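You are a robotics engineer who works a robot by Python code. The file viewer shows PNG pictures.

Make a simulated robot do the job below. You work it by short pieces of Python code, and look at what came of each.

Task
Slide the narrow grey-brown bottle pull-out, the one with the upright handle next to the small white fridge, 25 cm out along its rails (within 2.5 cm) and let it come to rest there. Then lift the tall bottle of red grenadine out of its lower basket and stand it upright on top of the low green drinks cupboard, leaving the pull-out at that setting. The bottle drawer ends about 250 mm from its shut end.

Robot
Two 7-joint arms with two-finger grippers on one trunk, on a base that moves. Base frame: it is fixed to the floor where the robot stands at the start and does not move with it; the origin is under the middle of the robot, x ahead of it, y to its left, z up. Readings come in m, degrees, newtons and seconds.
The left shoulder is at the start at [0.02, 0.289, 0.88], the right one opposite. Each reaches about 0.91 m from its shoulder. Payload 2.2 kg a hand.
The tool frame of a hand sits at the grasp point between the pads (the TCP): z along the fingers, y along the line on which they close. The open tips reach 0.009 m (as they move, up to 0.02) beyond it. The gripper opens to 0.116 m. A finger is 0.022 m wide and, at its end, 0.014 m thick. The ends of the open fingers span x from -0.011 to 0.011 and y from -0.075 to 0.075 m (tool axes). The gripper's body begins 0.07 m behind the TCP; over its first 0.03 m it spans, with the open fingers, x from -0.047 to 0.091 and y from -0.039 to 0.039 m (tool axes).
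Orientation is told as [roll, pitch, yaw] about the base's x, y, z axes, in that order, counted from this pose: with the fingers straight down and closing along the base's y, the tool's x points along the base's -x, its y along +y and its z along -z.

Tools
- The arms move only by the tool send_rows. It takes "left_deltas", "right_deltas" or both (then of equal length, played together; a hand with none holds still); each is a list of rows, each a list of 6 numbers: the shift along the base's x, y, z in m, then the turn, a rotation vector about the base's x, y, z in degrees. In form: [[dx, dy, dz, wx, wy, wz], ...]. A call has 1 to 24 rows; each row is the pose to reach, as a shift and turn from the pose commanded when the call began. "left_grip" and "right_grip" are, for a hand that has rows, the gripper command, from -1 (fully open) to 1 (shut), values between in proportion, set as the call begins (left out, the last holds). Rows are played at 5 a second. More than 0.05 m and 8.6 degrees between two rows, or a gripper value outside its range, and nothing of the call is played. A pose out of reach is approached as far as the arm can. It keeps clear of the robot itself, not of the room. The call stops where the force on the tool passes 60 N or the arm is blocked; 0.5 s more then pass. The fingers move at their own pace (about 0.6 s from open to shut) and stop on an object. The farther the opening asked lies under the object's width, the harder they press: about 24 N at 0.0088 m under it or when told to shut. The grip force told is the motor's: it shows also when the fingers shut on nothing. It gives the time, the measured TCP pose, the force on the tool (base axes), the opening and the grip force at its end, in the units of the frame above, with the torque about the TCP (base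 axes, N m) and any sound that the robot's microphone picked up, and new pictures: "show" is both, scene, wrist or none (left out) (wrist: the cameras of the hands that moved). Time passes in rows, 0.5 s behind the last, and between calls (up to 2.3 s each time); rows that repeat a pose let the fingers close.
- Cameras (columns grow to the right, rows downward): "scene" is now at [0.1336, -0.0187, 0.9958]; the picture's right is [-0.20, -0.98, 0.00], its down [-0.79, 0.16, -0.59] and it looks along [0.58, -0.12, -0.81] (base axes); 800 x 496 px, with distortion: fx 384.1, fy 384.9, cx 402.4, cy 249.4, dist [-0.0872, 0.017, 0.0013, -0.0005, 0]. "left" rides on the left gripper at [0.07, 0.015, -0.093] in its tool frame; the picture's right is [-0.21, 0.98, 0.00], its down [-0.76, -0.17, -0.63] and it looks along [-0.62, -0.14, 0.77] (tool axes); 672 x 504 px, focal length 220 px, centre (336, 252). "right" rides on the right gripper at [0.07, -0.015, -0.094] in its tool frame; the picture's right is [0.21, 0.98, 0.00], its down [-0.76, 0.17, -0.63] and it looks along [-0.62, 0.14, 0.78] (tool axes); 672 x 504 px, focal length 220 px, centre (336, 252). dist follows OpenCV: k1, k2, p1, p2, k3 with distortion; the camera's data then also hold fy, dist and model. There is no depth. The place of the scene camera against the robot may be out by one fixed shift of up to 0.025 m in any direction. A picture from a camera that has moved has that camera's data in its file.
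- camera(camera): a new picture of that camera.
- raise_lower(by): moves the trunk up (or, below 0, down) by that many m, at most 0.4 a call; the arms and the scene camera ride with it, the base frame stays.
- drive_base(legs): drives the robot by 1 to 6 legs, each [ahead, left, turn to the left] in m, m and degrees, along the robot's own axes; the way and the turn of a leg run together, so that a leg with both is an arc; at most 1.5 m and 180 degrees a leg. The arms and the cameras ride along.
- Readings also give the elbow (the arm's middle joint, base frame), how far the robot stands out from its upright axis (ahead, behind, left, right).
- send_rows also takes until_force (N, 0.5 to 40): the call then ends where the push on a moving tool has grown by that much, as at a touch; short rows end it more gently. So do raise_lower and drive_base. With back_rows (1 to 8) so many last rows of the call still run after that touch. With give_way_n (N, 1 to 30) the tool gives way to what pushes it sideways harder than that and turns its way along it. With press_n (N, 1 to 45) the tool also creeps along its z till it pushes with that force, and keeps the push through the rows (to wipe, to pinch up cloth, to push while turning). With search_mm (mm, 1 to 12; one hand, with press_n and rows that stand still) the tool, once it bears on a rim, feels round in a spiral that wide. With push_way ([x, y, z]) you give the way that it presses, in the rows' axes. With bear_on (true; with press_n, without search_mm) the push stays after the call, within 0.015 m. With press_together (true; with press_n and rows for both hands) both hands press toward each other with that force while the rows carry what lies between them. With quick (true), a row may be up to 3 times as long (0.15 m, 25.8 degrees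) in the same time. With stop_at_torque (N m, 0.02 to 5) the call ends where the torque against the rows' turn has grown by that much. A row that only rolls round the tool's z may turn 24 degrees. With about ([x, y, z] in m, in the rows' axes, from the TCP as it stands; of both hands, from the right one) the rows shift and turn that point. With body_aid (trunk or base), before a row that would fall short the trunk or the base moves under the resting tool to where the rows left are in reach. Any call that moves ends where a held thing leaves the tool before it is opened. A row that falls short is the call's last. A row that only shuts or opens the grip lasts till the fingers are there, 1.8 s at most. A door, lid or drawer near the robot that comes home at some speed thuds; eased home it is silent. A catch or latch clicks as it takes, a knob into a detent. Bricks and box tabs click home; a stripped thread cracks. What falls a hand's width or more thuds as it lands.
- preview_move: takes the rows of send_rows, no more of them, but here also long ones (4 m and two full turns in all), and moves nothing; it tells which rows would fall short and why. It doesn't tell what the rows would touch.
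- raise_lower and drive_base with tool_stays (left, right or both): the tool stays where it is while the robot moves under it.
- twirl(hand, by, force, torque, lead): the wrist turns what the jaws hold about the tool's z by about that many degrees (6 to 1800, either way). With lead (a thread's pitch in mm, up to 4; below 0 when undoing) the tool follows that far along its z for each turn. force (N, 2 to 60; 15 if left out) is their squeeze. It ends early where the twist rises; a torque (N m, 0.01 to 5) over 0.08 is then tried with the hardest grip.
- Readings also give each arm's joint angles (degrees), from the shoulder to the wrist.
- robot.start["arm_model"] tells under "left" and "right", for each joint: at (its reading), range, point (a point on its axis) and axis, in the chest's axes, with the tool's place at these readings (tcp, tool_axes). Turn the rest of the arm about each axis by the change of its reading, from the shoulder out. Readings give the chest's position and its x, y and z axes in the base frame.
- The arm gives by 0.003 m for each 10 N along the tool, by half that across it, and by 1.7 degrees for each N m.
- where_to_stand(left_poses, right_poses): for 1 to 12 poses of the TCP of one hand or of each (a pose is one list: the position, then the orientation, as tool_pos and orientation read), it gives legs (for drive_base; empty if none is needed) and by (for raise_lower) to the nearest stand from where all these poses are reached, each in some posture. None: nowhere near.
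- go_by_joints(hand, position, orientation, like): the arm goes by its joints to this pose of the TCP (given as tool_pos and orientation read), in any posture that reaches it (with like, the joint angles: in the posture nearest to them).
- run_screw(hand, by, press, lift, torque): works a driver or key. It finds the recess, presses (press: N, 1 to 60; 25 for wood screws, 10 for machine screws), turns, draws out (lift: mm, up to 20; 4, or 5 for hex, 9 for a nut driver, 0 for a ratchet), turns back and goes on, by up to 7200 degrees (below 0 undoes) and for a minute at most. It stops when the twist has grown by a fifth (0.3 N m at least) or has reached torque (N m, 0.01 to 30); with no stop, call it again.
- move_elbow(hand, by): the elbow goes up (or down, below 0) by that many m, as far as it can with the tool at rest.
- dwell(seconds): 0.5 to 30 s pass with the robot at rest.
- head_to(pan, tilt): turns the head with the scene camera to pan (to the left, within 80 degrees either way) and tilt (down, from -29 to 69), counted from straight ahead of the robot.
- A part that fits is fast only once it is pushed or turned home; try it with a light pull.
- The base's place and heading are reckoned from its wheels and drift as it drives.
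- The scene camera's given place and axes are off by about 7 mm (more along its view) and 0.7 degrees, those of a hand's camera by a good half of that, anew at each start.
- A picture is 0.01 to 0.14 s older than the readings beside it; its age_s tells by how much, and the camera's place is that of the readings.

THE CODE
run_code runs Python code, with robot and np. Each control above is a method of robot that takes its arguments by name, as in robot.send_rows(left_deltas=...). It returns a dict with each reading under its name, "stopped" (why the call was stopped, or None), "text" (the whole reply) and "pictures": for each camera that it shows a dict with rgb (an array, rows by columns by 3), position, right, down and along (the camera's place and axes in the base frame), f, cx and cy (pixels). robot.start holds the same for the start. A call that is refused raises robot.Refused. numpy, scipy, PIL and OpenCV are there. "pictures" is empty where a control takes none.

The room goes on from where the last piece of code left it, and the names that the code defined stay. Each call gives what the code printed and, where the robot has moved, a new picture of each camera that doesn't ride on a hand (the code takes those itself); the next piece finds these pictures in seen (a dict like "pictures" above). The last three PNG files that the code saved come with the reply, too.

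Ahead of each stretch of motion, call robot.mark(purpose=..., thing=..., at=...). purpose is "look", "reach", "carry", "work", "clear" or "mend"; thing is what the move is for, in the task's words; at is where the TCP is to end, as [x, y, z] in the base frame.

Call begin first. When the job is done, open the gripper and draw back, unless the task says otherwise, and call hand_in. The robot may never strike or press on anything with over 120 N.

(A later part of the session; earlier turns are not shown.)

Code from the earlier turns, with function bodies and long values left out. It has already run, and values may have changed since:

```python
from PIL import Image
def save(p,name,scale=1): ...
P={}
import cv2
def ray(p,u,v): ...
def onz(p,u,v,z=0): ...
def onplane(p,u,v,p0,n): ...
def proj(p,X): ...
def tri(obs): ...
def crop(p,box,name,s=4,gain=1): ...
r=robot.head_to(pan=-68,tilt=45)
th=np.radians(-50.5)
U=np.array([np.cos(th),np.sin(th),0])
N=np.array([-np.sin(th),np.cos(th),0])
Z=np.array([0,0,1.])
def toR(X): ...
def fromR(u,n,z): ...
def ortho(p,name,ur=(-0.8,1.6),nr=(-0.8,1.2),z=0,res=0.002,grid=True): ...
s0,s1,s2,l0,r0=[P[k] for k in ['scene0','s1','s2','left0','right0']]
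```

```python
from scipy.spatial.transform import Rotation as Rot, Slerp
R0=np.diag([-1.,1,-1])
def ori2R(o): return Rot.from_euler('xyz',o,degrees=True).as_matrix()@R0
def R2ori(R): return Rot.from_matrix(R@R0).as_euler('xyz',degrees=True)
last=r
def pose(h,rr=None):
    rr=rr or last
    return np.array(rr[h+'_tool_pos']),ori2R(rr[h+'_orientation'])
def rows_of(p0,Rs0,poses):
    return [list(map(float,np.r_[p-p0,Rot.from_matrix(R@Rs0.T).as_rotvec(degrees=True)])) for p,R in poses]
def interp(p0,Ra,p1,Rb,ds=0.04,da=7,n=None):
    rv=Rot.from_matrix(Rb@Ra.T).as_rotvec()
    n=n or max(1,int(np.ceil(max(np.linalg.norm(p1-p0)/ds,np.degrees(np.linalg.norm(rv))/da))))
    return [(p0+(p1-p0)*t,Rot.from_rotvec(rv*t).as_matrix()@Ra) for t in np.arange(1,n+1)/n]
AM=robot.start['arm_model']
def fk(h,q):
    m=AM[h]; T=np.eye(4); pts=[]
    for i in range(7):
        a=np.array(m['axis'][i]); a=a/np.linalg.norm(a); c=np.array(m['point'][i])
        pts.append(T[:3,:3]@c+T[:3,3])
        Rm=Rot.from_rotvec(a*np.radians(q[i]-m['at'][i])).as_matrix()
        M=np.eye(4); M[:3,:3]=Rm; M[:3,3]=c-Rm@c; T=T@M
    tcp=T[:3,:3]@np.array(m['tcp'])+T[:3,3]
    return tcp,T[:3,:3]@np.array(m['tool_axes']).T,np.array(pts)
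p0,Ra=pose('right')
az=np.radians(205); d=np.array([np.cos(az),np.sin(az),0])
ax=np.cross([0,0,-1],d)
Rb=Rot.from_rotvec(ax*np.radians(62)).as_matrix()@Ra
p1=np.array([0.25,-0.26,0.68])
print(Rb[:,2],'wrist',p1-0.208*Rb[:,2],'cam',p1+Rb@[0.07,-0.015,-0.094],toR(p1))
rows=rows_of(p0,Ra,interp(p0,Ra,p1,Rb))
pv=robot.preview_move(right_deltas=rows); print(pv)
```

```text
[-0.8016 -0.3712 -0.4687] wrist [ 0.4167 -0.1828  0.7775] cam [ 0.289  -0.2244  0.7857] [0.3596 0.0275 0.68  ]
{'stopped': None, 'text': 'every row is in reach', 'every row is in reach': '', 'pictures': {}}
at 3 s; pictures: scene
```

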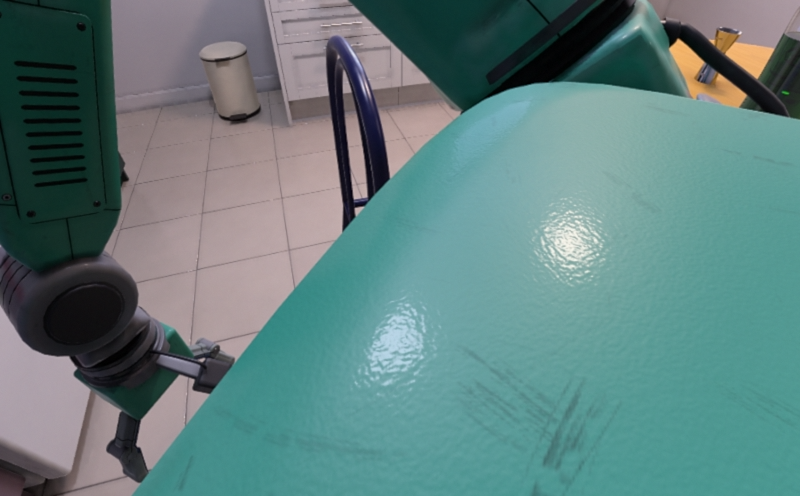

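```python
robot.mark(purpose='look',thing='room for the base between the stool, the chair and the table',at=p1.tolist())
last=robot.send_rows(right_deltas=rows,show='wrist')
print(last['text'])
P['r1']=last['pictures']['right']; save(P['r1'],'r1.png',2)
ortho(P['r1'],'o.png',ur=(-1.8,1.6),nr=(-2.4,0.8),res=0.003)
```

```text
time_s: 6.0
left_tool_pos: [0.3386, 0.2129, 0.5564]
left_orientation: [0.2, 0.2, -0.1]
left_contact_force: [-0.1, 0.7, 0.4]
left_moment: [-0.02, 0.01, -0.01]
left_opening: 0.1143
left_gripper_force: 0.0
left_joint angles: [133.1, -10.3, 8.9, 131.6, 36.4, -0.6, -22.8]
left_elbow: [0.2995, 0.2185, 1.1018]
right_tool_pos: [0.2498, -0.2586, 0.68]
right_orientation: [-38.5, 53.1, -20.0]
right_contact_force: [-0.3, -1.3, 0.1]
right_moment: [0.05, 0.02, -0.03]
right_opening: 0.1145
right_gripper_force: 0.0
right_joint angles: [123.6, 14.0, 29.4, 117.1, -29.2, -85.7, 50.2]
right_elbow: [0.3313, -0.3601, 1.0553]
right joints allow a turn about the tool's z of: [100.0, -250.0]
trunk travel left (down, up): [-0.023, 0.467]
robot x, y, heading: [0.001, 0.0005, -0.3]
stands out: [0.477, 0.312, 0.355, 0.434]
chest position: [0.0032, -0.0009, 0.8777]
chest axes: [[1.0, 0.0, -0.0038], [0.0, 1.0, 0.0007], [0.0038, -0.0007, 1.0]]
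head pan, tilt: [-68.0, 45.1]
at 6 s; pictures: scene, r1.png, o.png
```

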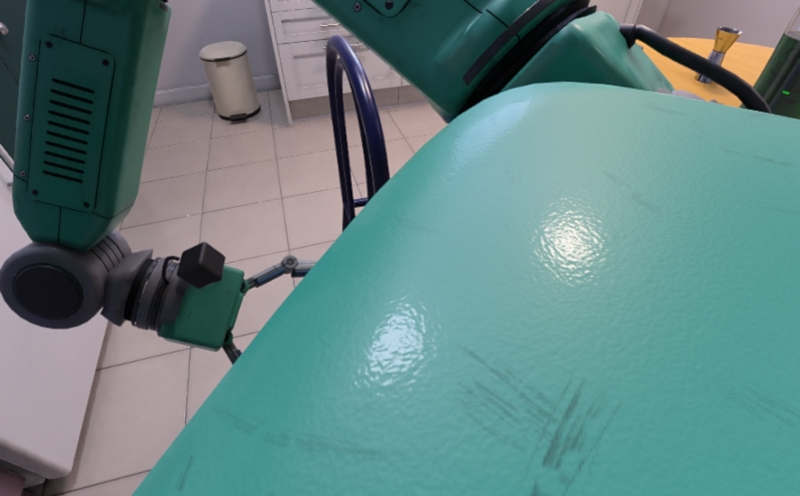

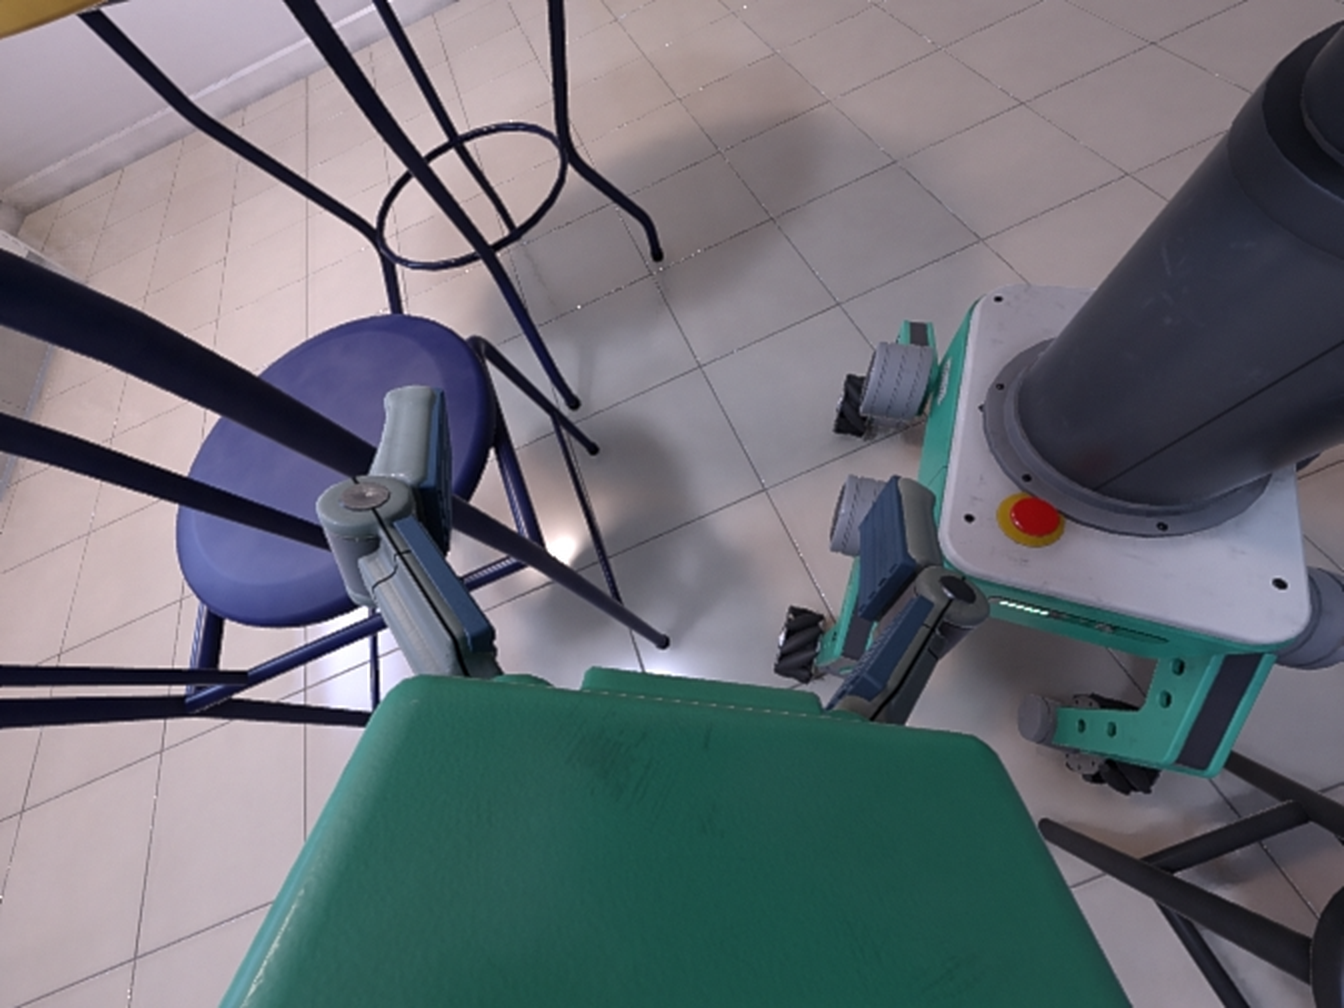

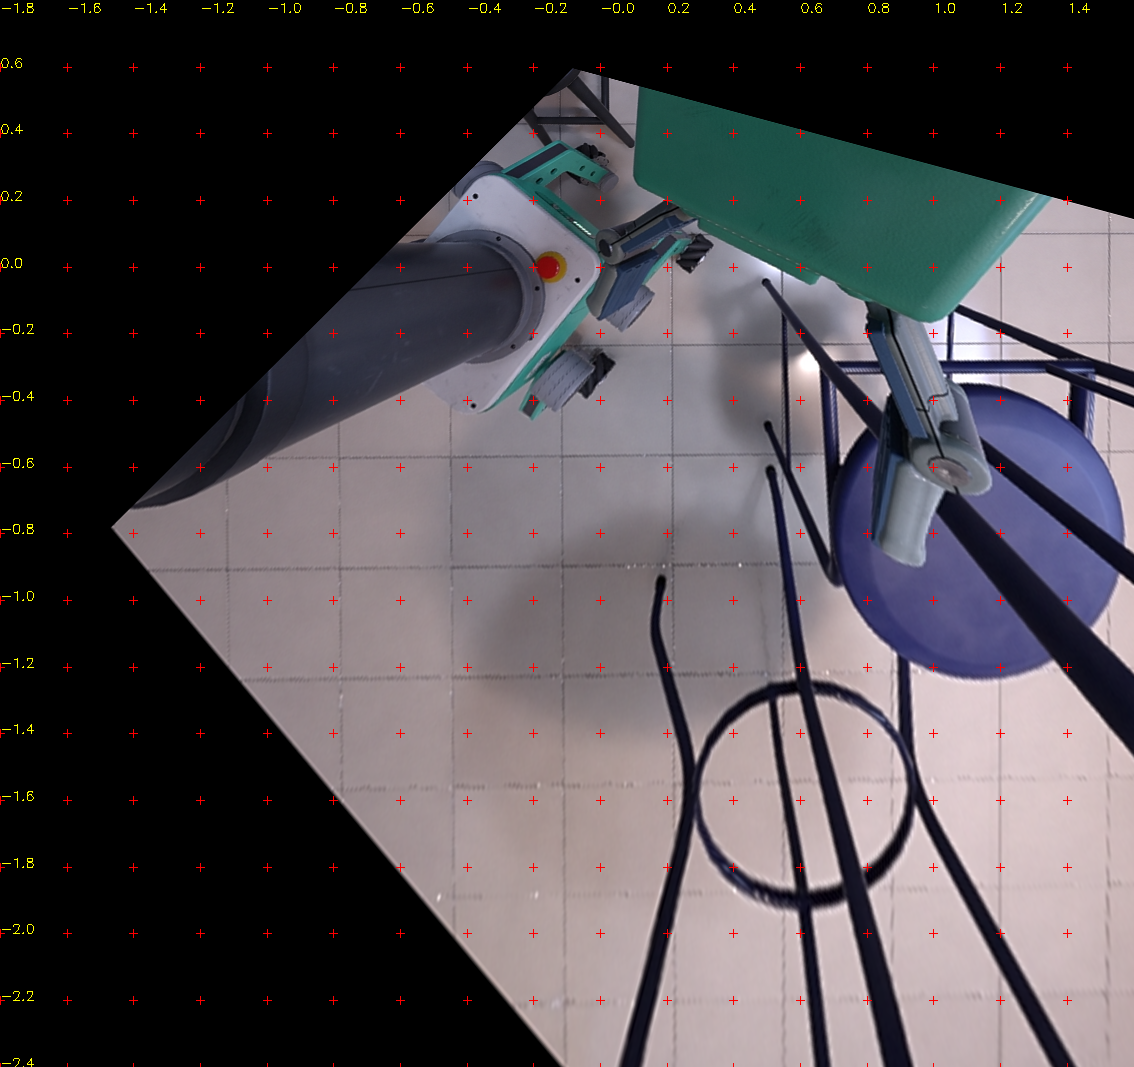

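```python
r1=P['r1']
for nm,u,v,zs in [('rear wheel outer',835,410,(0,0.06,0.12)),('rear wheel back',850,375,(0.06,0.12)),('front wheel outer',776,650,(0,0.06,0.12)),('rear hip outer',864,390,(0.25,0.3,0.35)),('front hip outer',832,520,(0.25,0.3,0.35)),('rear knee',917,321,(0.2,0.25,0.3)),('FL knee',1195,775,(0.2,0.25,0.3)),('chair leg',663,642,(0,0.01)),('stool leg',1046,826,(0,0.01))]:
    print(nm,[onz(r1,u/2,v/2,z) for z in zs])
print('FL knee',tri([(r1,1212/2,775/2),(r0,812/1.5,130/1.5),(l0,418/1.5,95/1.5)]))
def triR(obs):
    X,e=tri(obs); return toR(X),e
print('stool leg',triR([(r1,1046/2,826/2),(r0,679/1.5,195/1.5),(l0,474/1.5,177/1.5),(s0,620/2,879/2)]))
print('chair leg',triR([(r1,663/2,642/2),(r0,355/1.5,60/1.5),(l0,155/1.5,217/1.5),(s0,1090/2,832/2)]))
print('chair leg2',triR([(r0,199/1.5,195/1.5),(l0,138/1.5,357/1.5),(s0,1212/2,611/2)]))
print('chair rail right',triR([(r1,195/2,703/2),(s0,1424/2,452/2)]))
print('chair spindle foot',triR([(r1,243/2,679/2),(s0,1414/2,484/2)]))
print('orchid base',triR([(r0,848/1.5,340/1.5),(l0,574/1.5,297/1.5),(s0,420/2,735/2)]))
print('orchid flower',triR([(s0,190/2,430/2),(s1,225/2,975/2)]))
for z in (0.55,0.6,0.65,0.7): print(z,toR(onz(s0,190/2,430/2,z)),toR(onz(s1,225/2,975/2,z)))
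# stem: planes from two cameras
def plane(p,a,b):
    o,d1=ray(p,*a);_,d2=ray(p,*b);n=np.cross(d1,d2);return o,n/np.linalg.norm(n)
def line_at(pl1,pl2,z):
    return np.linalg.solve(np.array([pl1[1],pl2[1],Z]),[pl1[0]@pl1[1],pl2[0]@pl2[1],z])
a=plane(r0,(850/1.5,345/1.5),(1005/1.5,470/1.5)); b=plane(l0,(575/1.5,300/1.5),(632/1.5,540/1.5))
print('stem',[toR(line_at(a,b,z)) for z in (0.4,0.5,0.6,0.7)])
a=plane(r1,(663/2,642/2),(0,278/2)); b=plane(s0,(1090/2,832/2),(1598/2,548/2))
print('chair upright L',[toR(line_at(a,b,z)) for z in (0.0,0.4,0.6,0.7)])
def jac(h,q):
    t,R,_=fk(h,q); J=np.zeros((6,7))
    for i in range(7):
        q2=np.array(q,float); q2[i]+=0.01
        t2,R2,_=fk(h,q2); J[:3,i]=(t2-t)/np.radians(0.01); J[3:,i]=Rot.from_matrix(R2@np.linalg.inv(R)).as_rotvec()/np.radians(0.01)
    return J
def ik_step(h,q,pt,Rt,it=12):
    q=np.array(q,float); lo,hi=np.array(AM[h]['range']).T
    for _ in range(it):
        t,R,_=fk(h,q); e=np.r_[pt-t,Rot.from_matrix(Rt@R.T).as_rotvec()]
        if np.linalg.norm(e)<2e-4: break
        J=jac(h,q); dq=J.T@np.linalg.solve(J@J.T+1e-5*np.eye(6),e)
        m=np.abs(dq).max()
        if m>0.3: dq*=0.3/m
        q=np.clip(q+np.degrees(dq),lo,hi)
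    return q,np.linalg.norm(e)
q=np.array([133.7, 2.8, 25.4, 125.9, -61.8, -22.8, 76.2]); ch=np.array([0.0032,-0.0004,0.8778])
for pp,RR in interp(p0,Ra,p1,Rb,n=30): q,e=ik_step('right',q,pp-ch,RR)
print(q,e,fk('right',q)[2][3]+ch, last['right_joint angles'])
```

```text
rear wheel outer [array([-0.2413, -0.224 ,  0.    ]), array([-0.2008, -0.2241,  0.06  ]), array([-0.1604, -0.2242,  0.12  ])]
rear wheel back [array([-0.2815, -0.213 ,  0.06  ]), array([-0.2344, -0.2141,  0.12  ])]
front wheel outer [array([ 0.234 , -0.2232,  0.    ]), array([ 0.2382, -0.2234,  0.06  ]), array([ 0.2424, -0.2236,  0.12  ])]
rear hip outer [array([-0.1113, -0.1941,  0.25  ]), array([-0.0741, -0.197 ,  0.3   ]), array([-0.0368, -0.1999,  0.35  ])]
front hip outer [array([ 0.0829, -0.1968,  0.25  ]), array([ 0.1021, -0.1994,  0.3   ]), array([ 0.1212, -0.2021,  0.35  ])]
rear knee [array([-0.2878, -0.1386,  0.2   ]), array([-0.2386, -0.1459,  0.25  ]), array([-0.1895, -0.1533,  0.3   ])]
FL knee [array([0.2366, 0.1827, 0.2   ]), array([0.241 , 0.1479, 0.25  ]), array([0.2455, 0.1132, 0.3   ])]
chair leg [array([ 0.2811, -0.4098,  0.    ]), array([ 0.2812, -0.4075,  0.01  ])]
stool leg [array([0.3415, 0.1631, 0.    ]), array([0.3408, 0.1581, 0.01  ])]
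FL knee (array([0.241 , 0.1536, 0.2516]), [0.0058, 0.005, 0.0011])
stool leg (array([0.0932, 0.3679, 0.0078]), [0.0033, 0.0061, 0.0023, 0.0051])
chair leg (array([ 0.4925, -0.0409,  0.014 ]), [0.0007, 0.0087, 0.0026, 0.0074])
chair leg2 (array([ 0.8665, -0.0361,  0.0271]), [0.0115, 0.0023, 0.0092])
chair rail right (array([ 0.9441, -0.1188,  0.3695]), [0.0024, 0.0024])
chair spindle foot (array([ 0.8513, -0.11  ,  0.3968]), [0.0029, 0.0029])
orchid base (array([0.061 , 0.4863, 0.3626]), [0.0023, 0.0019, 0.0041])
orchid flower (array([0.0891, 0.5127, 0.7047]), [0.0055, 0.0055])
0.55 [0.0916 0.7315 0.55  ] [0.0706 0.6868 0.55  ]
0.6 [0.0924 0.6597 0.6   ] [0.0748 0.6314 0.6   ]
0.65 [0.0933 0.5879 0.65  ] [0.0791 0.5761 0.65  ]
0.7 [0.0942 0.516  0.7   ] [0.0834 0.5207 0.7   ]
stem [array([0.0657, 0.4912, 0.4   ]), array([0.0727, 0.4918, 0.5   ]), array([0.0797, 0.4923, 0.6   ]), array([0.0867, 0.4929, 0.7   ])]
chair upright L [array([ 0.5046, -0.0545,  0.    ]), array([ 0.5233, -0.0919,  0.4   ]), array([ 0.5327, -0.1106,  0.6   ]), array([ 0.5374, -0.1199,  0.7   ])]
[122.8925  13.9909  29.346  116.3711 -29.2387 -86.0959  49.7698] 7.018343995859166e-08 [ 0.3338 -0.362   1.051 ] [123.6, 14.0, 29.4, 117.1, -29.2, -85.7, 50.2]
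at 6 s; pictures: none, as the robot has not moved
```

```python
from scipy.optimize import minimize
def sd_box(X,lo,hi):
    lo=np.array(lo);hi=np.array(hi);q=np.abs(X-(lo+hi)/2)-(hi-lo)/2
    return np.linalg.norm(np.maximum(q,0),axis=-1)+np.minimum(q.max(-1),0)
def sd_cap(X,a,b,r):
    a=np.array(a,float);b=np.array(b,float);ab=b-a
    t=np.clip(((X-a)@ab)/max(ab@ab,1e-9),0,1)
    return np.linalg.norm(X-a-t[...,None]*ab,axis=-1)-r
OB={'tallfridge':('b',(-0.7,0.66,0),(0.11,1.4,2)),'wall':('b',(0.11,0.70,0),(0.26,1.4,2.5)),
'rail':('c',(0.125,0.59,0),(0.125,0.71,0.68),0.02),
'stool1':('c',(0.093,0.366,0),(0.045,0.42,0.26),0.015),'stool2':('c',(-0.15,0.366,0),(-0.1,0.42,0.26),0.015),'stoolbar':('c',(-0.13,0.385,0.09),(0.075,0.385,0.09),0.008),
'seat':('b',(-0.10,0.36,0.24),(0.05,0.62,0.28)),'pot':('c',(0.06,0.487,0.3),(0.06,0.487,0.36),0.06),'leaves':('c',(0.06,0.487,0.43),(0.06,0.487,0.44),0.12),
'flower':('c',(0.08,0.5,0.6),(0.088,0.51,0.71),0.05),
'cab':('b',(0.408,0.735,0),(0.565,1.3,0.88)),'handle':('c',(0.485,0.70,0.28),(0.485,0.70,0.43),0.006),
'fridge':('b',(0.57,0.685,0),(1.13,1.3,0.88)),'frh':('c',(1.075,0.643,0.49),(1.075,0.643,0.85),0.01),
'green':('b',(1.14,0.76,0),(1.92,1.3,0.88)),'knobs':('c',(1.45,0.74,0.7),(1.56,0.74,0.7),0.02),'box':('b',(0.45,0.75,0.88),(0.92,1.08,0.985)),
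'chL':('c',(0.497,-0.046,0),(0.535,-0.115,0.75),0.013),'chR':('c',(0.886,-0.046,0),(0.85,-0.115,0.75),0.013),'chback':('b',(0.54,-0.14,0.4),(0.85,-0.09,0.85)),
'chseat':('b',(0.5,-0.5,0),(0.89,-0.1,0.47)),'table':('b',(0.1,-1.36,0),(0.93,-0.52,1.1))}
def sd_all(X,ob):
    return {k:(sd_box(X,*v[1:]) if v[0]=='b' else sd_cap(X,*v[1:])) for k,v in ob.items()}
def arm_sph(h,q,opening=0.114):
    t,R,pts=fk(h,q); S=[];L=[]
    def seg(a,b,r,n,l):
        for s in np.linspace(0,1,n): S.append(np.r_[a+(b-a)*s,r]); L.append(l)
    seg(pts[1],pts[1],0.075,1,'sh'); seg(pts[1],pts[3],0.058,9,'upper'); seg(pts[3],pts[3],0.072,1,'elbow'); seg(pts[3],pts[4],0.06,4,'fore'); seg(pts[4],pts[5],0.052,7,'fore'); seg(pts[5],pts[5],0.058,1,'wrist')
    seg(pts[5],t-0.11*R[:,2],0.045,4,'hand')
    for x in (-0.037,0.037):
        for y in (-0.03,0.03): seg(t+R@[x,y,-0.08],t+R@[x,y,-0.125],0.011,3,'body')
    c=t+R@[0.072,0.015 if h=='left' else -0.015,-0.1]; seg(c,c,0.026,1,'cam')
    for s in (-1,1):
        seg(t+R@[0,s*(opening/2+0.007),0.006],t+R@[0,s*(opening/2+0.009),-0.02],0.009,4,'finger')
        seg(t+R@[0,s*(opening/2+0.012),-0.025],t+R@[0,s*0.03,-0.075],0.012,4,'link')
    return np.array(S),L
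base_s=[]
for sx in (-1,1):
    for sy in (-1,1):
        for x in np.linspace(0.16,0.28,7):
            for y in (0.17,0.219): base_s.append([sx*x,sy*y,0.05,0.005])
        base_s+= [[sx*0.24,sy*0.15,0.24,0.03],[sx*0.09,sy*0.155,0.31,0.05],[sx*0.25,sy*0.13,0.05,0.035]]
base_s+=[[0,0,z,0.13] for z in (0.35,0.5,0.6)]
base_s=np.array(base_s)
def robot_s(ql,qr,cz):
    A=np.vstack([arm_sph('left',ql)[0],arm_sph('right',qr)[0],[[0,y,0,0.11] for y in np.linspace(-0.16,0.16,5)]]); A=A.copy(); A[:,2]+=cz; A[:,0]+=0.003
    return np.vstack([base_s,A])
def place(S,st):
    st=np.atleast_2d(st); c=np.cos(np.radians(st[:,2]))[:,None]; s=np.sin(np.radians(st[:,2]))[:,None]
    return np.stack([st[:,0:1]+c*S[:,0]-s*S[:,1],st[:,1:2]+s*S[:,0]+c*S[:,1],0*c+S[:,2]],-1)
def Vm(a):
    return np.eye(2) if abs(a)<1e-6 else np.array([[np.sin(a),-(1-np.cos(a))],[1-np.cos(a),np.sin(a)]])/a
def R2(a): return np.array([[np.cos(a),-np.sin(a)],[np.sin(a),np.cos(a)]])
def leg_of(a,b):
    d=np.radians(b[2]-a[2]); v=np.linalg.solve(Vm(d),R2(-np.radians(a[2]))@(np.array(b[:2])-a[:2])); return [float(v[0]),float(v[1]),float(b[2]-a[2])]
def roll_leg(a,leg,n=16):
    return np.array([np.r_[np.array(a[:2])+R2(np.radians(a[2]))@Vm(np.radians(leg[2])*t)@np.array(leg[:2])*t,a[2]+leg[2]*t] for t in np.arange(1,n+1)/n])
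def path_of(W,n=16): return np.vstack([roll_leg(W[i],leg_of(W[i],W[i+1]),n) for i in range(len(W)-1)])
def sim(h,q,poses,st=None,cz=0.878,sub=2):
    # poses in chest frame
    out=[];t,R,_=fk(h,q)
    for pp,RR in poses:
        for a,b in interp(t,R,pp,RR,n=sub): q,e=ik_step(h,q,a,b)
        t,R=pp,RR; out.append((q,e))
    return out
pl,Rl=pose('left'); pr,Rr=pose('right')
tl=np.array([0.25,0.15,0.57]); tr=np.array([0.25,-0.20,0.57])
PL=interp(pl,Rl,tl,R0,n=9); PR=interp(pr,Rr,tr,R0,n=9)
ql=sim('left',last['left_joint angles'],[(a-ch,b) for a,b in PL])[-1]; qr=sim('right',last['right_joint angles'],[(a-ch,b) for a,b in PR])[-1]
print(ql,qr,fk('left',ql[0])[2][3],fk('right',qr[0])[2][3]); ql=ql[0];qr=qr[0]
S=robot_s(ql,qr,0.878+0.15)
def clear(Wp,S,ob=OB,n=16):
    X=place(S,path_of(Wp,n)); d=sd_all(X,ob); return {k:(v-S[:,3]).min(1) for k,v in d.items()}
W0=np.array([0,0,50.2]); WF=np.array([1.12,0.32,100])
def cost(x):
    W=np.vstack([W0,x.reshape(-1,3)*[1,1,100],WF]); d=np.array(list(clear(W,S,n=12).values()))
    L=np.linalg.norm(np.diff(W*[1,1,0.005],axis=0),axis=1).sum()
    return np.log(np.exp(-d*120).sum())/120+0.01*np.log(np.exp(-d*25).sum())+0.02*L
x0=np.array([[0.13,0.02,.42],[0.40,0.24,.30],[0.72,0.32,0.0],[1.2,0.22,.2],[1.22,0.24,.9]]).ravel()
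import time;t0=time.time()
res=minimize(cost,x0,method='L-BFGS-B',options=dict(maxiter=25,eps=1e-4))
W=np.vstack([W0,res.x.reshape(-1,3)*[1,1,100],WF]); print(W,time.time()-t0)
for k,v in clear(W,S,n=30).items():
    if v.min()<0.15: print(k,v.reshape(-1,30).min(1))
```

```text
(array([136.4576, -15.191 ,  25.1919, 142.2489,  43.7351,   9.9761,
       -14.9022]), np.float64(0.00013647241117393423)) (array([139.5819, -23.    ,  11.1951, 144.    , -46.4333,  16.3355,
        71.1336]), np.float64(0.07566572236654306)) [0.2759 0.1806 0.2347] [ 0.2549 -0.1406  0.2354]
[[  0.       0.      50.2   ]
 [ -0.007   -0.1536  53.5769]
 [  0.4016   0.2033  35.3877]
 [  0.7846   0.2908  -9.8198]
 [  1.137    0.3274  13.8018]
 [  1.2592   0.2221  87.7784]
 [  1.12     0.32   100.    ]] 9.02594256401062
wall [0.3099 0.1749 0.1379 0.3254 0.5961 0.5763]
stool1 [0.0477 0.0474 0.0468 0.4192 0.6869 0.766 ]
stool2 [0.1124 0.1923 0.2226 0.6352 0.9026 0.9681]
stoolbar [0.04   0.0784 0.0779 0.4488 0.7115 0.7869]
seat [0.0546 0.1216 0.1318 0.4884 0.7667 0.8228]
pot [0.1311 0.1545 0.161  0.4365 0.721  0.772 ]
leaves [0.1353 0.1205 0.1302 0.4066 0.6828 0.7228]
flower [0.1444 0.1223 0.2446 0.539  0.7904 0.7115]
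cab [0.5246 0.186  0.1418 0.1801 0.367  0.3355]
fridge [0.6022 0.1511 0.1034 0.0908 0.0857 0.0868]
frh [0.8814 0.495  0.1414 0.0971 0.0727 0.0717]
green [1.0138 0.6296 0.2819 0.1413 0.1329 0.0914]
knobs [1.2399 0.8361 0.441  0.1595 0.1648 0.1336]
box [0.545  0.2179 0.0938 0.1062 0.1416 0.147 ]
chL [0.145  0.0485 0.0585 0.136  0.3813 0.4381]
chR [0.4658 0.2473 0.0821 0.0794 0.0711 0.0713]
chback [0.1679 0.0935 0.1182 0.1243 0.2317 0.2425]
chseat [0.1648 0.0993 0.1003 0.1421 0.1173 0.1185]
table [0.0801 0.0813 0.3881 0.4422 0.4672 0.4777]
at 6 s; pictures: none, as the robot has not moved
```

```python
def Rdir(az,tilt,roll=0):
    a,t=np.radians([az,tilt]); z=np.array([np.cos(a)*np.cos(t),np.sin(a)*np.cos(t),-np.sin(t)]); y=np.array([-np.sin(a),np.cos(a),0]); x=np.cross(y,z)
    return np.c_[x,y,z]@Rot.from_euler('z',roll,degrees=True).as_matrix()
def Rz(a): return Rot.from_euler('z',a,degrees=True).as_matrix()
def toChest(st,cz,p,R): return Rz(-st[2])@(np.array(p)-[st[0],st[1],cz])-[0.003,0,0],Rz(-st[2])@R
def frChest(st,cz,p,R): return Rz(st[2])@(np.array(p)+[0.003,0,0])+[st[0],st[1],cz],Rz(st[2])@R
def arm_clear(h,q,st,cz,ob,opening=0.1,skip=()):
    A,L=arm_sph(h,q,opening); A=A.copy(); A[:,2]+=cz; A[:,0]+=0.003
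    X=place(A,st)[0]; best=(9,None,None); m=np.array([l in skip for l in L])
    for k,v in sd_all(X,ob).items():
        v=v-A[:,3]+m*9; i=v.argmin()
        if v[i]<best[0]: best=(round(float(v[i]),3),k,L[i])
    return best
tl=np.array([0.26,0.17,0.55]); tr=np.array([0.25,-0.27,0.55])
PL=interp(pl,Rl,tl,R0,n=9); PR=interp(pr,Rr,tr,R0,n=9)
ql=sim('left',last['left_joint angles'],[(a-ch,b) for a,b in PL])[-1]; qr=sim('right',last['right_joint angles'],[(a-ch,b) for a,b in PR])[-1]
print(ql,qr,fk('left',ql[0])[2][3],fk('right',qr[0])[2][3]); ql=ql[0];qr=qr[0]
OB2=dict(OB); OB2['door']=('b',(0.408,0.48,0.1),(0.562,0.50,0.88)); OB2['upperb']=('b',(0.42,0.48,0.58),(0.55,0.76,0.88)); OB2['lowerb']=('b',(0.42,0.48,0.1),(0.55,0.76,0.22)); del OB2['handle']
OB1=dict(OB); del OB1['handle']
def trial(st,cz=0.865,ah=110,th_=25,ab=160,tb=25,nb=0.62,verbose=True,q0=None):
    q=ql if q0 is None else q0; H=np.array([0.485,0.70,0.36]); Rh=Rdir(ah,th_); Rb_=Rdir(ab,tb); B=np.array([0.485,nb,0.29])
    seq=[('pre',H-0.1*Rh[:,2],Rh,OB1),('H',H,Rh,OB1),('pull',H-[0,0.255,0],Rh,OB1),('rel',H-[0,0.255,0]-0.05*Rh[:,2],Rh,OB2),('mid',np.array([0.64,0.43,0.35]),Rdir((ah+ab)/2,tb),OB2),('preB',B-0.17*Rdir(ab,0)[:,2],Rb_,OB2),('B',B,Rb_,OB2),('lift',B+[0,0,0.12],Rb_,OB2),('out',np.array([0.66,0.57,0.43]),Rb_,OB2)]
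    for nm,p,R,ob in seq:
        t,Rc,_=fk('left',q); o=sim('left',q,interp(t,Rc,*toChest(st,cz,p,R)),sub=1); q=o[-1][0]
        c=min(arm_clear('left',qq,st,cz,ob,0.05,('finger','link','body','cam')) for qq,_ in o)
        print(nm,np.round(q),'err %.3f'%max(e for _,e in o),c,'elbow',frChest(st,cz,fk('left',q)[2][3],R0)[0].round(2))
    print('right',arm_clear('right',qr,st,cz,OB))
for st in [(1.12,0.32,100),(1.12,0.29,115),(1.08,0.29,135)]:
    print(st); trial(st)
```

```text
(array([130.8838, -11.3717,  21.0801, 141.001 ,  40.3003,  13.4277,
       -17.2343]), np.float64(6.0870928658372516e-05)) (array([ 125.92  ,   21.8652,   14.4263,  144.    , -126.9198,  -31.1695,
        122.1648]), np.float64(0.057606196706181736)) [0.3031 0.206  0.2122] [ 0.3097 -0.4168  0.1776]
(1.12, 0.32, 100)
pre [ 86.  42.  -4. 105. -31.  83.  -4.] err 0.014 (0.031, 'fridge', 'fore') elbow [0.54 0.51 0.82]
H [ 80.  37.   3.  86. -27.  70.   1.] err 0.000 (0.049, 'fridge', 'hand') elbow [0.57 0.53 0.78]
pull [ 65.  50.  -4.  98. -42.  98.   1.] err 0.000 (0.081, 'fridge', 'hand') elbow [0.52 0.43 0.74]
rel [ 63.  53.  -6. 103. -45. 105.  -1.] err 0.000 (-0.018, 'door', 'elbow') elbow [0.51 0.42 0.74]
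mid [ 48.  45.  29. 114. -18. 115. -13.] err 0.028 (-0.02, 'door', 'elbow') elbow [0.56 0.43 0.67]
preB [ 47.  35.  54.  92.  10. 106. -16.] err 0.000 (-0.035, 'door', 'elbow') elbow [0.61 0.47 0.64]
B [ 53.  44.  52.  79.   8.  82. -22.] err 0.000 (-0.051, 'door', 'elbow') elbow [0.56 0.46 0.69]
lift [ 68.  58.  50. 103.   7.  91. -31.] err 0.000 (-0.066, 'door', 'fore') elbow [0.51 0.43 0.77]
out [ 63.  42.  51. 119.  16. 115. -19.] err 0.091 (-0.068, 'door', 'elbow') elbow [0.57 0.49 0.72]
right (0.026, 'green', 'fore')
(1.12, 0.29, 115)
pre [ 88.  30.   9.  93. -31.  65. -11.] err 0.000 (0.12, 'fridge', 'hand') elbow [0.55 0.4  0.82]
H [ 78.  23.  14.  68. -30.  51.  -3.] err 0.000 (0.049, 'fridge', 'hand') elbow [0.59 0.42 0.77]
pull [ 78.  42.   2.  94. -46.  78.  -6.] err 0.000 (0.081, 'fridge', 'hand') elbow [0.52 0.32 0.78]
rel [ 80.  46.  -2. 102. -49.  84.  -9.] err 0.000 (0.1, 'door', 'elbow') elbow [0.51 0.3  0.79]
mid [ 62.  36.  28. 111. -17. 103. -23.] err 0.000 (0.075, 'door', 'elbow') elbow [0.56 0.33 0.7 ]
preB [ 54.  20.  52.  79.  11.  96. -28.] err 0.000 (0.047, 'door', 'elbow') elbow [0.64 0.39 0.64]
B [ 57.  24.  51.  59.  11.  71. -34.] err 0.000 (0.0, 'door', 'fore') elbow [0.62 0.39 0.67]
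lift [ 73.  36.  51.  86.  13.  82. -39.] err 0.000 (-0.02, 'door', 'fore') elbow [0.55 0.37 0.76]
out [ 68.  27.  54. 106.  16. 110. -32.] err 0.000 (-0.012, 'door', 'fore') elbow [0.59 0.4  0.72]
right (-0.004, 'green', 'fore')
(1.08, 0.29, 135)
pre [ 84.  11.  21.  79. -30.  50. -16.] err 0.000 (0.116, 'chback', 'sh') elbow [0.57 0.31 0.8 ]
H [ 70.   2.  24.  44. -37.  32.  -4.] err 0.000 (0.049, 'fridge', 'hand') elbow [0.63 0.34 0.72]
pull [ 80.  26.  14.  88. -47.  62. -12.] err 0.000 (0.081, 'fridge', 'hand') elbow [0.53 0.22 0.78]
rel [ 84.  30.  10.  97. -49.  67. -16.] err 0.000 (0.105, 'door', 'hand') elbow [0.52 0.19 0.8 ]
mid [ 66.  19.  32. 104. -16.  93. -34.] err 0.000 (0.115, 'door', 'hand') elbow [0.57 0.24 0.7 ]
preB [ 52.  -1.  51.  62.   7.  87. -40.] err 0.000 (0.112, 'fridge', 'hand') elbow [0.69 0.32 0.63]
B [ 51.  -6.  53.  24.  10.  54. -47.] err 0.000 (0.043, 'door', 'hand') elbow [0.72 0.33 0.62]
lift [ 70.   9.  55.  67.  14.  74. -50.] err 0.000 (0.014, 'door', 'fore') elbow [0.6  0.31 0.72]
out [ 68.   5.  56.  91.  14. 103. -44.] err 0.000 (0.033, 'door', 'fore') elbow [0.62 0.33 0.71]
right (-0.082, 'fridge', 'fore')
at 6 s; pictures: none, as the robot has not moved
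```

```python
_AX={h:np.array([np.array(a)/np.linalg.norm(a) for a in AM[h]['axis']]) for h in AM}
_K={h:[np.array([[0,-a[2],a[1]],[a[2],0,-a[0]],[-a[1],a[0],0]]) for a in _AX[h]] for h in AM}
_PT={h:np.array(AM[h]['point']) for h in AM}
_TA={h:Rot.from_matrix(np.array(AM[h]['tool_axes']).T).as_matrix() for h in AM}
def fk2(h,q):
    R=np.eye(3);t=np.zeros(3);pts=np.zeros((7,3));ax=np.zeros((7,3)); d=np.radians(np.array(q)-AM[h]['at'])
    for i in range(7):
        c=_PT[h][i]; pts[i]=R@c+t; ax[i]=R@_AX[h][i]; K=_K[h][i]
        Rm=np.eye(3)+np.sin(d[i])*K+(1-np.cos(d[i]))*K@K; t=t+R@(c-Rm@c); R=R@Rm
    return R@AM[h]['tcp']+t,R@_TA[h],pts,ax
def fk(h,q): return fk2(h,q)[:3]
def jac(h,q):
    t,R,pts,ax=fk2(h,q); return np.vstack([np.cross(ax,t-pts).T,ax.T])
tl=np.array([0.29,0.18,0.55]); tr=np.array([0.30,-0.16,0.57])
PL=interp(pl,Rl,tl,R0,n=9); PR=interp(pr,Rr,tr,R0,n=9)
ql=sim('left',last['left_joint angles'],[(a-ch,b) for a,b in PL])[-1]; qr=sim('right',last['right_joint angles'],[(a-ch,b) for a,b in PR])[-1]
print(ql,qr,fk('left',ql[0])[2][3],fk('right',qr[0])[2][3]); ql=ql[0];qr=qr[0]
def run_seq(h,q,st,cz,seq,other=None):
    for nm,p,R,ob in seq:
        t,Rc,_=fk(h,q); o=sim(h,q,interp(t,Rc,*toChest(st,cz,p,R)),sub=1); q=o[-1][0]
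        c=min(arm_clear(h,qq,st,cz,ob,0.05,('finger','link','body','cam','sh')) for qq,_ in o)
        s=''
        if other is not None:
            Bs=np.vstack([arm_sph('left' if h=='right' else 'right',other)[0],base_s-[0,0,cz,0]])
            dm=9
            for qq,_ in o:
                A=arm_sph(h,qq,0.08)[0][5:]; dm=min(dm,(np.linalg.norm(A[:,None,:3]-Bs[None,:,:3],axis=2)-A[:,None,3]-Bs[None,:,3]).min())
            s='self %.3f'%dm
        print(' ',h[0],nm,np.round(q),'err %.3f'%max(e for _,e in o),c,'elbow',frChest(st,cz,fk(h,q)[2][3],R0)[0].round(2),s)
    return q
def trial2(st,cz=0.865,ah=100,th_=35,ab=165,tb=30,nb=0.62,hh='left'):
    H=np.array([0.485,0.70,0.36]); Rh=Rdir(ah,th_); Rb_=Rdir(ab,tb); B=np.array([0.485,nb,0.29])
    Sx=robot_s(ql,qr,cz); d={k:float((v-Sx[:,3]).min().round(3)) for k,v in sd_all(place(Sx,st),OB2).items()}; print(st,{k:v for k,v in d.items() if v<0.12})
    a=[('pre',H-0.1*Rh[:,2],Rh,OB1),('H',H,Rh,OB1),('pull',H-[0,0.255,0],Rh,OB1),('rel',H-[0,0.255,0]-0.07*Rh[:,2],Rh,OB2)]
    b=[('preB',B-0.15*Rdir(ab,10)[:,2],Rb_,OB2),('B',B,Rb_,OB2),('lift',B+[0,0,0.12],Rb_,OB2),('out',np.array([0.63,0.58,0.42]),Rb_,OB2)]
    if hh=='left':
        q=run_seq('left',ql,st,cz,a,qr); run_seq('right',qr,st,cz,b,q)
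    else: run_seq('right',qr,st,cz,a+[('mid',np.array([0.64,0.43,0.35]),Rdir((ah+ab)/2,tb),OB2)]+b,ql)
trial2((0.92,0.29,150))
trial2((1.0,0.29,135))
trial2((1.02,0.24,165),ah=135,hh='right')
```

```text
(array([131.7668, -11.6893,  16.821 , 137.109 ,  39.3703,   7.7462,
       -19.3081]), np.float64(2.4649869614204513e-05)) (array([137.8096, -18.278 ,  17.5353, 135.3872, -68.3073,   1.2926,
        93.3975]), np.float64(3.9789029272387445e-08)) [0.3003 0.2062 0.216 ] [ 0.2681 -0.1653  0.2359]
(0.92, 0.29, 150) {'fridge': 0.035, 'frh': 0.014, 'box': 0.117, 'chR': 0.078, 'chback': 0.066}
  l pre [ 87.  -7.  30.  82. -22.  34. -32.] err 0.000 (0.083, 'chback', 'upper') elbow [0.48 0.28 0.82] self 0.115
  l H [ 70. -15.  34.  48. -32.  17. -27.] err 0.000 (0.056, 'fridge', 'hand') elbow [0.54 0.3  0.73] self 0.125
  l pull [ 82.  11.  24.  97. -41.  47. -33.] err 0.000 (0.083, 'chback', 'upper') elbow [0.42 0.17 0.79] self 0.134
  l rel [ 88.  18.  20. 110. -42.  52. -36.] err 0.000 (0.083, 'chback', 'upper') elbow [0.41 0.14 0.82] self 0.140
  r preB [ 73. -23.  -0.  97.   9.  83.  -3.] err 0.136 (0.023, 'fridge', 'elbow') elbow [0.71 0.58 0.74] self 0.020
  r B [ 71. -21.  -2.  69.   9.  57.  -6.] err 0.000 (0.02, 'fridge', 'elbow') elbow [0.71 0.59 0.73] self 0.040
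  r lift [ 92. -23.   5.  94.  10.  62.  -4.] err 0.001 (0.021, 'fridge', 'elbow') elbow [0.68 0.59 0.85] self 0.134
  r out [ 90. -23.   8. 117.  11.  88.  -3.] err 0.000 (0.021, 'fridge', 'elbow') elbow [0.69 0.59 0.83] self 0.080
(1.0, 0.29, 135) {'fridge': 0.009, 'frh': 0.076, 'box': 0.079, 'chR': 0.086, 'chback': 0.115, 'door': 0.084, 'upperb': 0.092}
  l pre [ 89.  13.  27.  89. -28.  37. -29.] err 0.000 (0.119, 'fridge', 'hand') elbow [0.48 0.3  0.84] self 0.152
  l H [ 76.   5.  33.  59. -36.  24. -21.] err 0.000 (0.056, 'fridge', 'hand') elbow [0.53 0.33 0.75] self 0.221
  l pull [ 82.  31.  21.  99. -48.  48. -28.] err 0.000 (0.085, 'fridge', 'hand') elbow [0.44 0.19 0.8 ] self 0.195
  l rel [ 89.  39.  16. 111. -51.  52. -33.] err 0.000 (0.107, 'door', 'hand') elbow [0.42 0.15 0.83] self 0.198
  r preB [ 73. -23.  12.  75.  -0.  60. -21.] err 0.160 (-0.024, 'fridge', 'elbow') elbow [0.87 0.62 0.74] self 0.110
  r B [ 44. -23.  17.   4.  -7.  15. -32.] err 0.053 (-0.004, 'fridge', 'elbow') elbow [0.94 0.55 0.61] self 0.061
  r lift [ -66.    3.  -42.    2.  -95. -115. -172.] err 2.930 (0.11, 'frh', 'upper') elbow [1.46 0.3  0.74] self -0.039
  r out [ 77. -23. 131.   2. 101. -53. 172.] err 3.214 (-0.143, 'green', 'wrist') elbow [0.85 0.62 0.82] self -0.116
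(1.02, 0.24, 165) {'fridge': 0.086, 'frh': 0.035, 'chR': 0.073, 'chback': 0.021}
  r pre [ 95. -23.  -7.  93.  49.  47.   5.] err 0.151 (0.052, 'frh', 'upper') elbow [0.71 0.48 0.87] self 0.155
  r H [ 83. -16. -12.  69.  52.  38.  -5.] err 0.000 (0.008, 'fridge', 'hand') elbow [0.72 0.53 0.79] self 0.196
  r pull [ 77. -23.  18.  59.  62.  64. -32.] err 0.020 (0.043, 'fridge', 'hand') elbow [0.73 0.46 0.76] self 0.110
  r rel [ 83. -23.  28.  72.  60.  74. -28.] err 0.009 (0.052, 'frh', 'upper') elbow [0.72 0.46 0.8 ] self 0.041
  r mid [ 77. -23.  17.  92.  39.  85.  -9.] err 0.001 (0.052, 'frh', 'upper') elbow [0.73 0.46 0.76] self 0.038
  r preB [ 76. -11.  -2.  94.  11.  77.   3.] err 0.000 (0.052, 'frh', 'upper') elbow [0.73 0.54 0.75] self 0.055
  r B [71. -9. -4. 62. 10. 51. -1.] err 0.000 (0.045, 'fridge', 'hand') elbow [0.74 0.56 0.72] self 0.119
  r lift [ 92. -10.  -2.  88.   9.  56.   2.] err 0.000 (0.045, 'fridge', 'hand') elbow [0.71 0.55 0.85] self 0.196
  r out [ 92. -13.   0. 113.  11.  81.   5.] err 0.000 (0.052, 'frh', 'upper') elbow [0.71 0.54 0.85] self 0.160
at 6 s; pictures: none, as the robot has not moved
```

```python
def trial3(st,cz=0.865,ah=115,th_=30,ab=165,tb=25,nb=0.62):
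    H=np.array([0.485,0.70,0.36]); Rh=Rdir(ah,th_); Rb_=Rdir(ab,tb); B=np.array([0.485,nb,0.29])
    Sx=robot_s(ql,qr,cz); d={k:float((v-Sx[:,3]).min().round(3)) for k,v in sd_all(place(Sx,st),OB2).items()}; print(st,{k:v for k,v in d.items() if v<0.15})
    a=[('pre',H-0.1*Rh[:,2],Rh,OB1),('H',H,Rh,OB1),('pull',H-[0,0.255,0],Rh,OB1),('rel',H-[0,0.255,0]-0.05*Rh[:,2],Rh,OB2)]
    b=[('preB',B-0.15*Rdir(ab,10)[:,2],Rb_,OB2),('B',B,Rb_,OB2),('lift',B+[0,0,0.12],Rb_,OB2),('out',np.array([0.63,0.58,0.42]),Rb_,OB2),('up',np.array([0.68,0.57,0.68]),Rb_,OB2)]
    return run_seq('left',ql,st,cz,a+[('mid',np.array([0.63,0.43,0.35]),Rdir((ah+ab)/2,tb),OB2)]+b,qr)
for st in [(1.27,0.27,105),(1.30,0.28,95),(1.22,0.27,115)]: trial3(st)
trial3((1.27,0.27,105),nb=0.55,ab=180)
for nm,u,v in [('towel',900,308),('towel',990,299),('towel',1073,309),('towel',995,321),('cup',1082,303),('back',868,304),('back',990,292)]:
    print(nm,toR(onz(s1,u/2,v/2,0.877)))
```

```text
(1.27, 0.27, 105) {'fridge': 0.114, 'frh': 0.08, 'green': 0.101, 'knobs': 0.098}
  l pre [ 88.  55.  17.  79. -42.  43.  -6.] err 0.000 (0.101, 'frh', 'wrist') elbow [0.65 0.35 0.83] self 0.164
  l H [ 69.  41.  25.  46. -50.  32.  16.] err 0.000 (0.039, 'fridge', 'hand') elbow [0.7  0.4  0.74] self 0.286
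  l pull [ 74.  66.  16.  76. -60.  55.   7.] err 0.000 (0.072, 'fridge', 'hand') elbow [0.63 0.27 0.79] self 0.297
  l rel [ 83.  74.  11.  86. -65.  56.   0.] err 0.000 (0.096, 'door', 'hand') elbow [0.62 0.22 0.82] self 0.334
  l mid [ 63.  59.  30. 103. -22.  86. -18.] err 0.000 (0.107, 'door', 'hand') elbow [0.65 0.3  0.75] self 0.239
  l preB [ 60.  39.  50.  76.  15.  82. -26.] err 0.000 (0.084, 'fridge', 'hand') elbow [0.72 0.4  0.7 ] self 0.221
  l B [ 53.  33.  51.  37.  19.  51. -33.] err 0.000 (0.046, 'fridge', 'hand') elbow [0.75 0.4  0.66] self 0.244
  l lift [ 73.  50.  48.  72.  16.  66. -38.] err 0.000 (0.035, 'door', 'fore') elbow [0.67 0.37 0.77] self 0.271
  l out [ 73.  49.  48.  97.  16.  91. -32.] err 0.000 (0.046, 'door', 'fore') elbow [0.67 0.38 0.77] self 0.284
  l up [103.  64.  55. 131.  28. 111. -53.] err 0.000 (0.079, 'door', 'elbow') elbow [0.63 0.31 0.89] self 0.307
(1.3, 0.28, 95) {'fridge': 0.062, 'frh': 0.016, 'green': 0.109, 'knobs': 0.078}
  l pre [ 90.  69.  11.  81. -50.  46.  -0.] err 0.000 (0.02, 'frh', 'fore') elbow [0.66 0.38 0.84] self 0.160
  l H [ 67.  54.  20.  51. -50.  40.  21.] err 0.000 (0.039, 'fridge', 'hand') elbow [0.71 0.45 0.75] self 0.306
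  l pull [ 61.  72.  14.  72. -59.  66.  17.] err 0.000 (0.072, 'fridge', 'hand') elbow [0.66 0.34 0.78] self 0.313
  l rel [ 70.  80.   9.  81. -65.  66.  11.] err 0.000 (0.096, 'door', 'hand') elbow [0.65 0.29 0.81] self 0.334
  l mid [ 56.  66.  27. 102. -24.  89.  -6.] err 0.000 (0.09, 'door', 'elbow') elbow [0.67 0.36 0.76] self 0.280
  l preB [ 59.  51.  45.  83.  15.  81. -16.] err 0.000 (0.079, 'door', 'elbow') elbow [0.73 0.45 0.72] self 0.256
  l B [ 51.  46.  46.  47.  19.  52. -21.] err 0.000 (0.046, 'fridge', 'hand') elbow [0.75 0.45 0.68] self 0.274
  l lift [ 73.  64.  42.  78.  14.  64. -30.] err 0.000 (0.034, 'door', 'fore') elbow [0.68 0.41 0.79] self 0.295
  l out [ 74.  64.  42. 103.  13.  89. -25.] err 0.000 (0.044, 'door', 'fore') elbow [0.68 0.41 0.79] self 0.310
  l up [107.  89.  52. 139.  18. 111. -62.] err 0.000 (0.066, 'door', 'elbow') elbow [0.65 0.28 0.86] self 0.323
(1.22, 0.27, 115) {'fridge': 0.074, 'frh': 0.097, 'green': 0.093}
  l pre [ 87.  40.  20.  80. -34.  42. -13.] err 0.000 (0.105, 'fridge', 'hand') elbow [0.63 0.33 0.82] self 0.166
  l H [ 71.  28.  28.  45. -44.  27.   6.] err 0.000 (0.039, 'fridge', 'hand') elbow [0.68 0.37 0.73] self 0.263
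  l pull [ 78.  55.  18.  81. -55.  52.  -4.] err 0.000 (0.072, 'fridge', 'hand') elbow [0.6  0.23 0.79] self 0.277
  l rel [ 85.  62.  13.  91. -57.  54.  -9.] err 0.000 (0.096, 'door', 'hand') elbow [0.59 0.19 0.82] self 0.326
  l mid [ 65.  48.  33. 103. -19.  87. -26.] err 0.000 (0.107, 'door', 'hand') elbow [0.62 0.26 0.74] self 0.188
  l preB [ 59.  26.  54.  71.  14.  84. -33.] err 0.000 (0.084, 'fridge', 'hand') elbow [0.71 0.37 0.68] self 0.164
  l B [ 52.  18.  55.  27.  17.  51. -42.] err 0.000 (0.046, 'fridge', 'hand') elbow [0.76 0.37 0.64] self 0.197
  l lift [ 71.  35.  54.  68.  17.  69. -45.] err 0.000 (0.034, 'door', 'fore') elbow [0.66 0.35 0.75] self 0.240
  l out [ 71.  35.  54.  92.  16.  93. -38.] err 0.000 (0.045, 'door', 'fore') elbow [0.66 0.35 0.75] self 0.246
  l up [ 97.  44.  64. 125.  33. 114. -51.] err 0.000 (0.077, 'door', 'fore') elbow [0.62 0.32 0.89] self 0.264
(1.27, 0.27, 105) {'fridge': 0.114, 'frh': 0.08, 'green': 0.101, 'knobs': 0.098}
  l pre [ 88.  55.  17.  79. -42.  43.  -6.] err 0.000 (0.101, 'frh', 'wrist') elbow [0.65 0.35 0.83] self 0.164
  l H [ 69.  41.  25.  46. -50.  32.  16.] err 0.000 (0.039, 'fridge', 'hand') elbow [0.7  0.4  0.74] self 0.286
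  l pull [ 74.  66.  16.  76. -60.  55.   7.] err 0.000 (0.072, 'fridge', 'hand') elbow [0.63 0.27 0.79] self 0.297
  l rel [ 83.  74.  11.  86. -65.  56.   0.] err 0.000 (0.096, 'door', 'hand') elbow [0.62 0.22 0.82] self 0.334
  l mid [ 63.  57.  33. 103. -14.  89. -17.] err 0.000 (0.105, 'door', 'hand') elbow [0.65 0.31 0.75] self 0.225
  l preB [ 58.  38.  55.  75.  26.  89. -24.] err 0.000 (0.077, 'fridge', 'wrist') elbow [0.73 0.4  0.69] self 0.211
  l B [ 53.  37.  55.  45.  27.  63. -32.] err 0.000 (0.01, 'door', 'hand') elbow [0.73 0.39 0.67] self 0.242
  l lift [ 70.  54.  52.  77.  24.  77. -36.] err 0.000 (0.01, 'door', 'hand') elbow [0.66 0.35 0.77] self 0.277
  l out [ 71.  45.  55.  90.  28.  97. -30.] err 0.000 (0.037, 'door', 'hand') elbow [0.69 0.4  0.76] self 0.292
  l up [107.  55.  52. 123.  45. 115. -40.] err 0.042 (0.048, 'fridge', 'wrist') elbow [0.65 0.36 0.91] self 0.304
towel [1.4434 1.1776 0.877 ]
towel [1.7691 1.1588 0.877 ]
towel [1.7311 0.9208 0.877 ]
towel [1.4089 0.9184 0.877 ]
cup [1.8716 0.9689 0.877 ]
back [1.4532 1.2774 0.877 ]
back [1.9331 1.2632 0.877 ]
at 6 s; pictures: none, as the robot has not moved
```

```python
S=robot_s(ql,qr,0.878+0.15)
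WF=np.array([1.24,0.28,105])
def cost(x):
    W=np.vstack([W0,x.reshape(-1,3)*[1,1,100],WF]); d=np.array(list(clear(W,S,n=14).values()))
    L=np.linalg.norm(np.diff(W*[1,1,0.005],axis=0),axis=1).sum()
    return np.log(np.exp(-d*120).sum())/120+0.01*np.log(np.exp(-d*25).sum())+0.03*L
x0=np.array([[0.09,-0.04,.45],[0.40,0.24,.33],[0.78,0.31,0.0],[1.17,0.29,.2]]).ravel()
res=minimize(cost,x0,method='L-BFGS-B',options=dict(maxiter=40,eps=1e-4))
W=np.vstack([W0,res.x.reshape(-1,3)*[1,1,100],WF]); print(W)
def show(W,S=S):
    for k,v in clear(W,S,n=30).items():
        if v.min()<0.12: print(k,v.reshape(-1,30).min(1))
    print(np.array([leg_of(W[i],W[i+1]) for i in range(len(W)-1)]))
show(W)
W2=np.array([W0,[0.10,-0.035,45],[0.33,0.195,42],[0.78,0.31,0],[1.16,0.30,15],WF]); show(W2)
```

```text
[[  0.       0.      50.2   ]
 [  0.0528  -0.0797  52.3291]
 [  0.3854   0.1727  30.1365]
 [  0.8379   0.2895  -8.636 ]
 [  1.1693   0.215   -0.563 ]
 [  1.24     0.28   105.    ]]
stool1 [0.0444 0.0409 0.0507 0.4712 0.7414]
stool2 [0.1126 0.1966 0.2134 0.6878 0.9588]
stoolbar [0.0385 0.0723 0.0813 0.5007 0.7675]
seat [0.0522 0.1155 0.1317 0.5411 0.8193]
flower [0.0892 0.0812 0.2516 0.5807 0.7743]
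fridge [0.5579 0.1502 0.1022 0.1139 0.0527]
frh [0.8536 0.4908 0.0917 0.1275 0.0114]
green [0.9828 0.6023 0.2323 0.2098 0.0946]
knobs [1.2108 0.8476 0.3486 0.2469 0.1051]
box [0.5091 0.2146 0.101  0.1113 0.173 ]
chL [0.0995 0.0425 0.0511 0.1462 0.388 ]
chR [0.428  0.2094 0.1017 0.0313 0.02  ]
chback [0.1517 0.1051 0.1063 0.1209 0.2003]
chseat [0.1424 0.0979 0.0965 0.0938 0.0674]
table [0.091  0.0983 0.3695 0.4067 0.4258]
[[ -0.0292  -0.0911   2.1291]
 [  0.4192  -0.0296 -22.1925]
 [  0.4753   0.0309 -38.7725]
 [  0.3366  -0.0477   8.073 ]
 [  0.1095  -0.0186 105.563 ]]
wall [0.2713 0.1435 0.1132 0.3009 0.6283]
stool1 [0.0182 0.0608 0.0347 0.4066 0.7068]
stool2 [0.1136 0.2107 0.1972 0.6076 0.9231]
stoolbar [0.0375 0.0911 0.0667 0.4279 0.732 ]
seat [0.0507 0.108  0.1101 0.4713 0.786 ]
leaves [0.1321 0.1023 0.1029 0.3776 0.7072]
flower [0.0849 0.0855 0.2127 0.5147 0.7743]
cab [0.4374 0.1514 0.1011 0.2049 0.4058]
fridge [0.4944 0.1615 0.0419 0.0982 0.0202]
frh [ 0.806   0.4911  0.0577  0.0612 -0.0131]
green [0.941  0.6249 0.2005 0.1321 0.0857]
knobs [1.159  0.8487 0.3843 0.115  0.1051]
box [0.4596 0.1653 0.078  0.0843 0.1609]
chL [0.0566 0.0552 0.065  0.1178 0.3954]
chR [0.3733 0.3158 0.1336 0.0515 0.0772]
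chback [0.1125 0.1147 0.1245 0.133  0.2371]
chseat [0.1048 0.1045 0.1174 0.1137 0.1209]
[[  0.0416  -0.0975  -5.2   ]
 [  0.3252   0.0085  -3.    ]
 [  0.4718  -0.0551 -42.    ]
 [  0.3765  -0.0597  15.    ]
 [  0.0252  -0.0881  90.    ]]
at 6 s; pictures: none, as the robot has not moved
```

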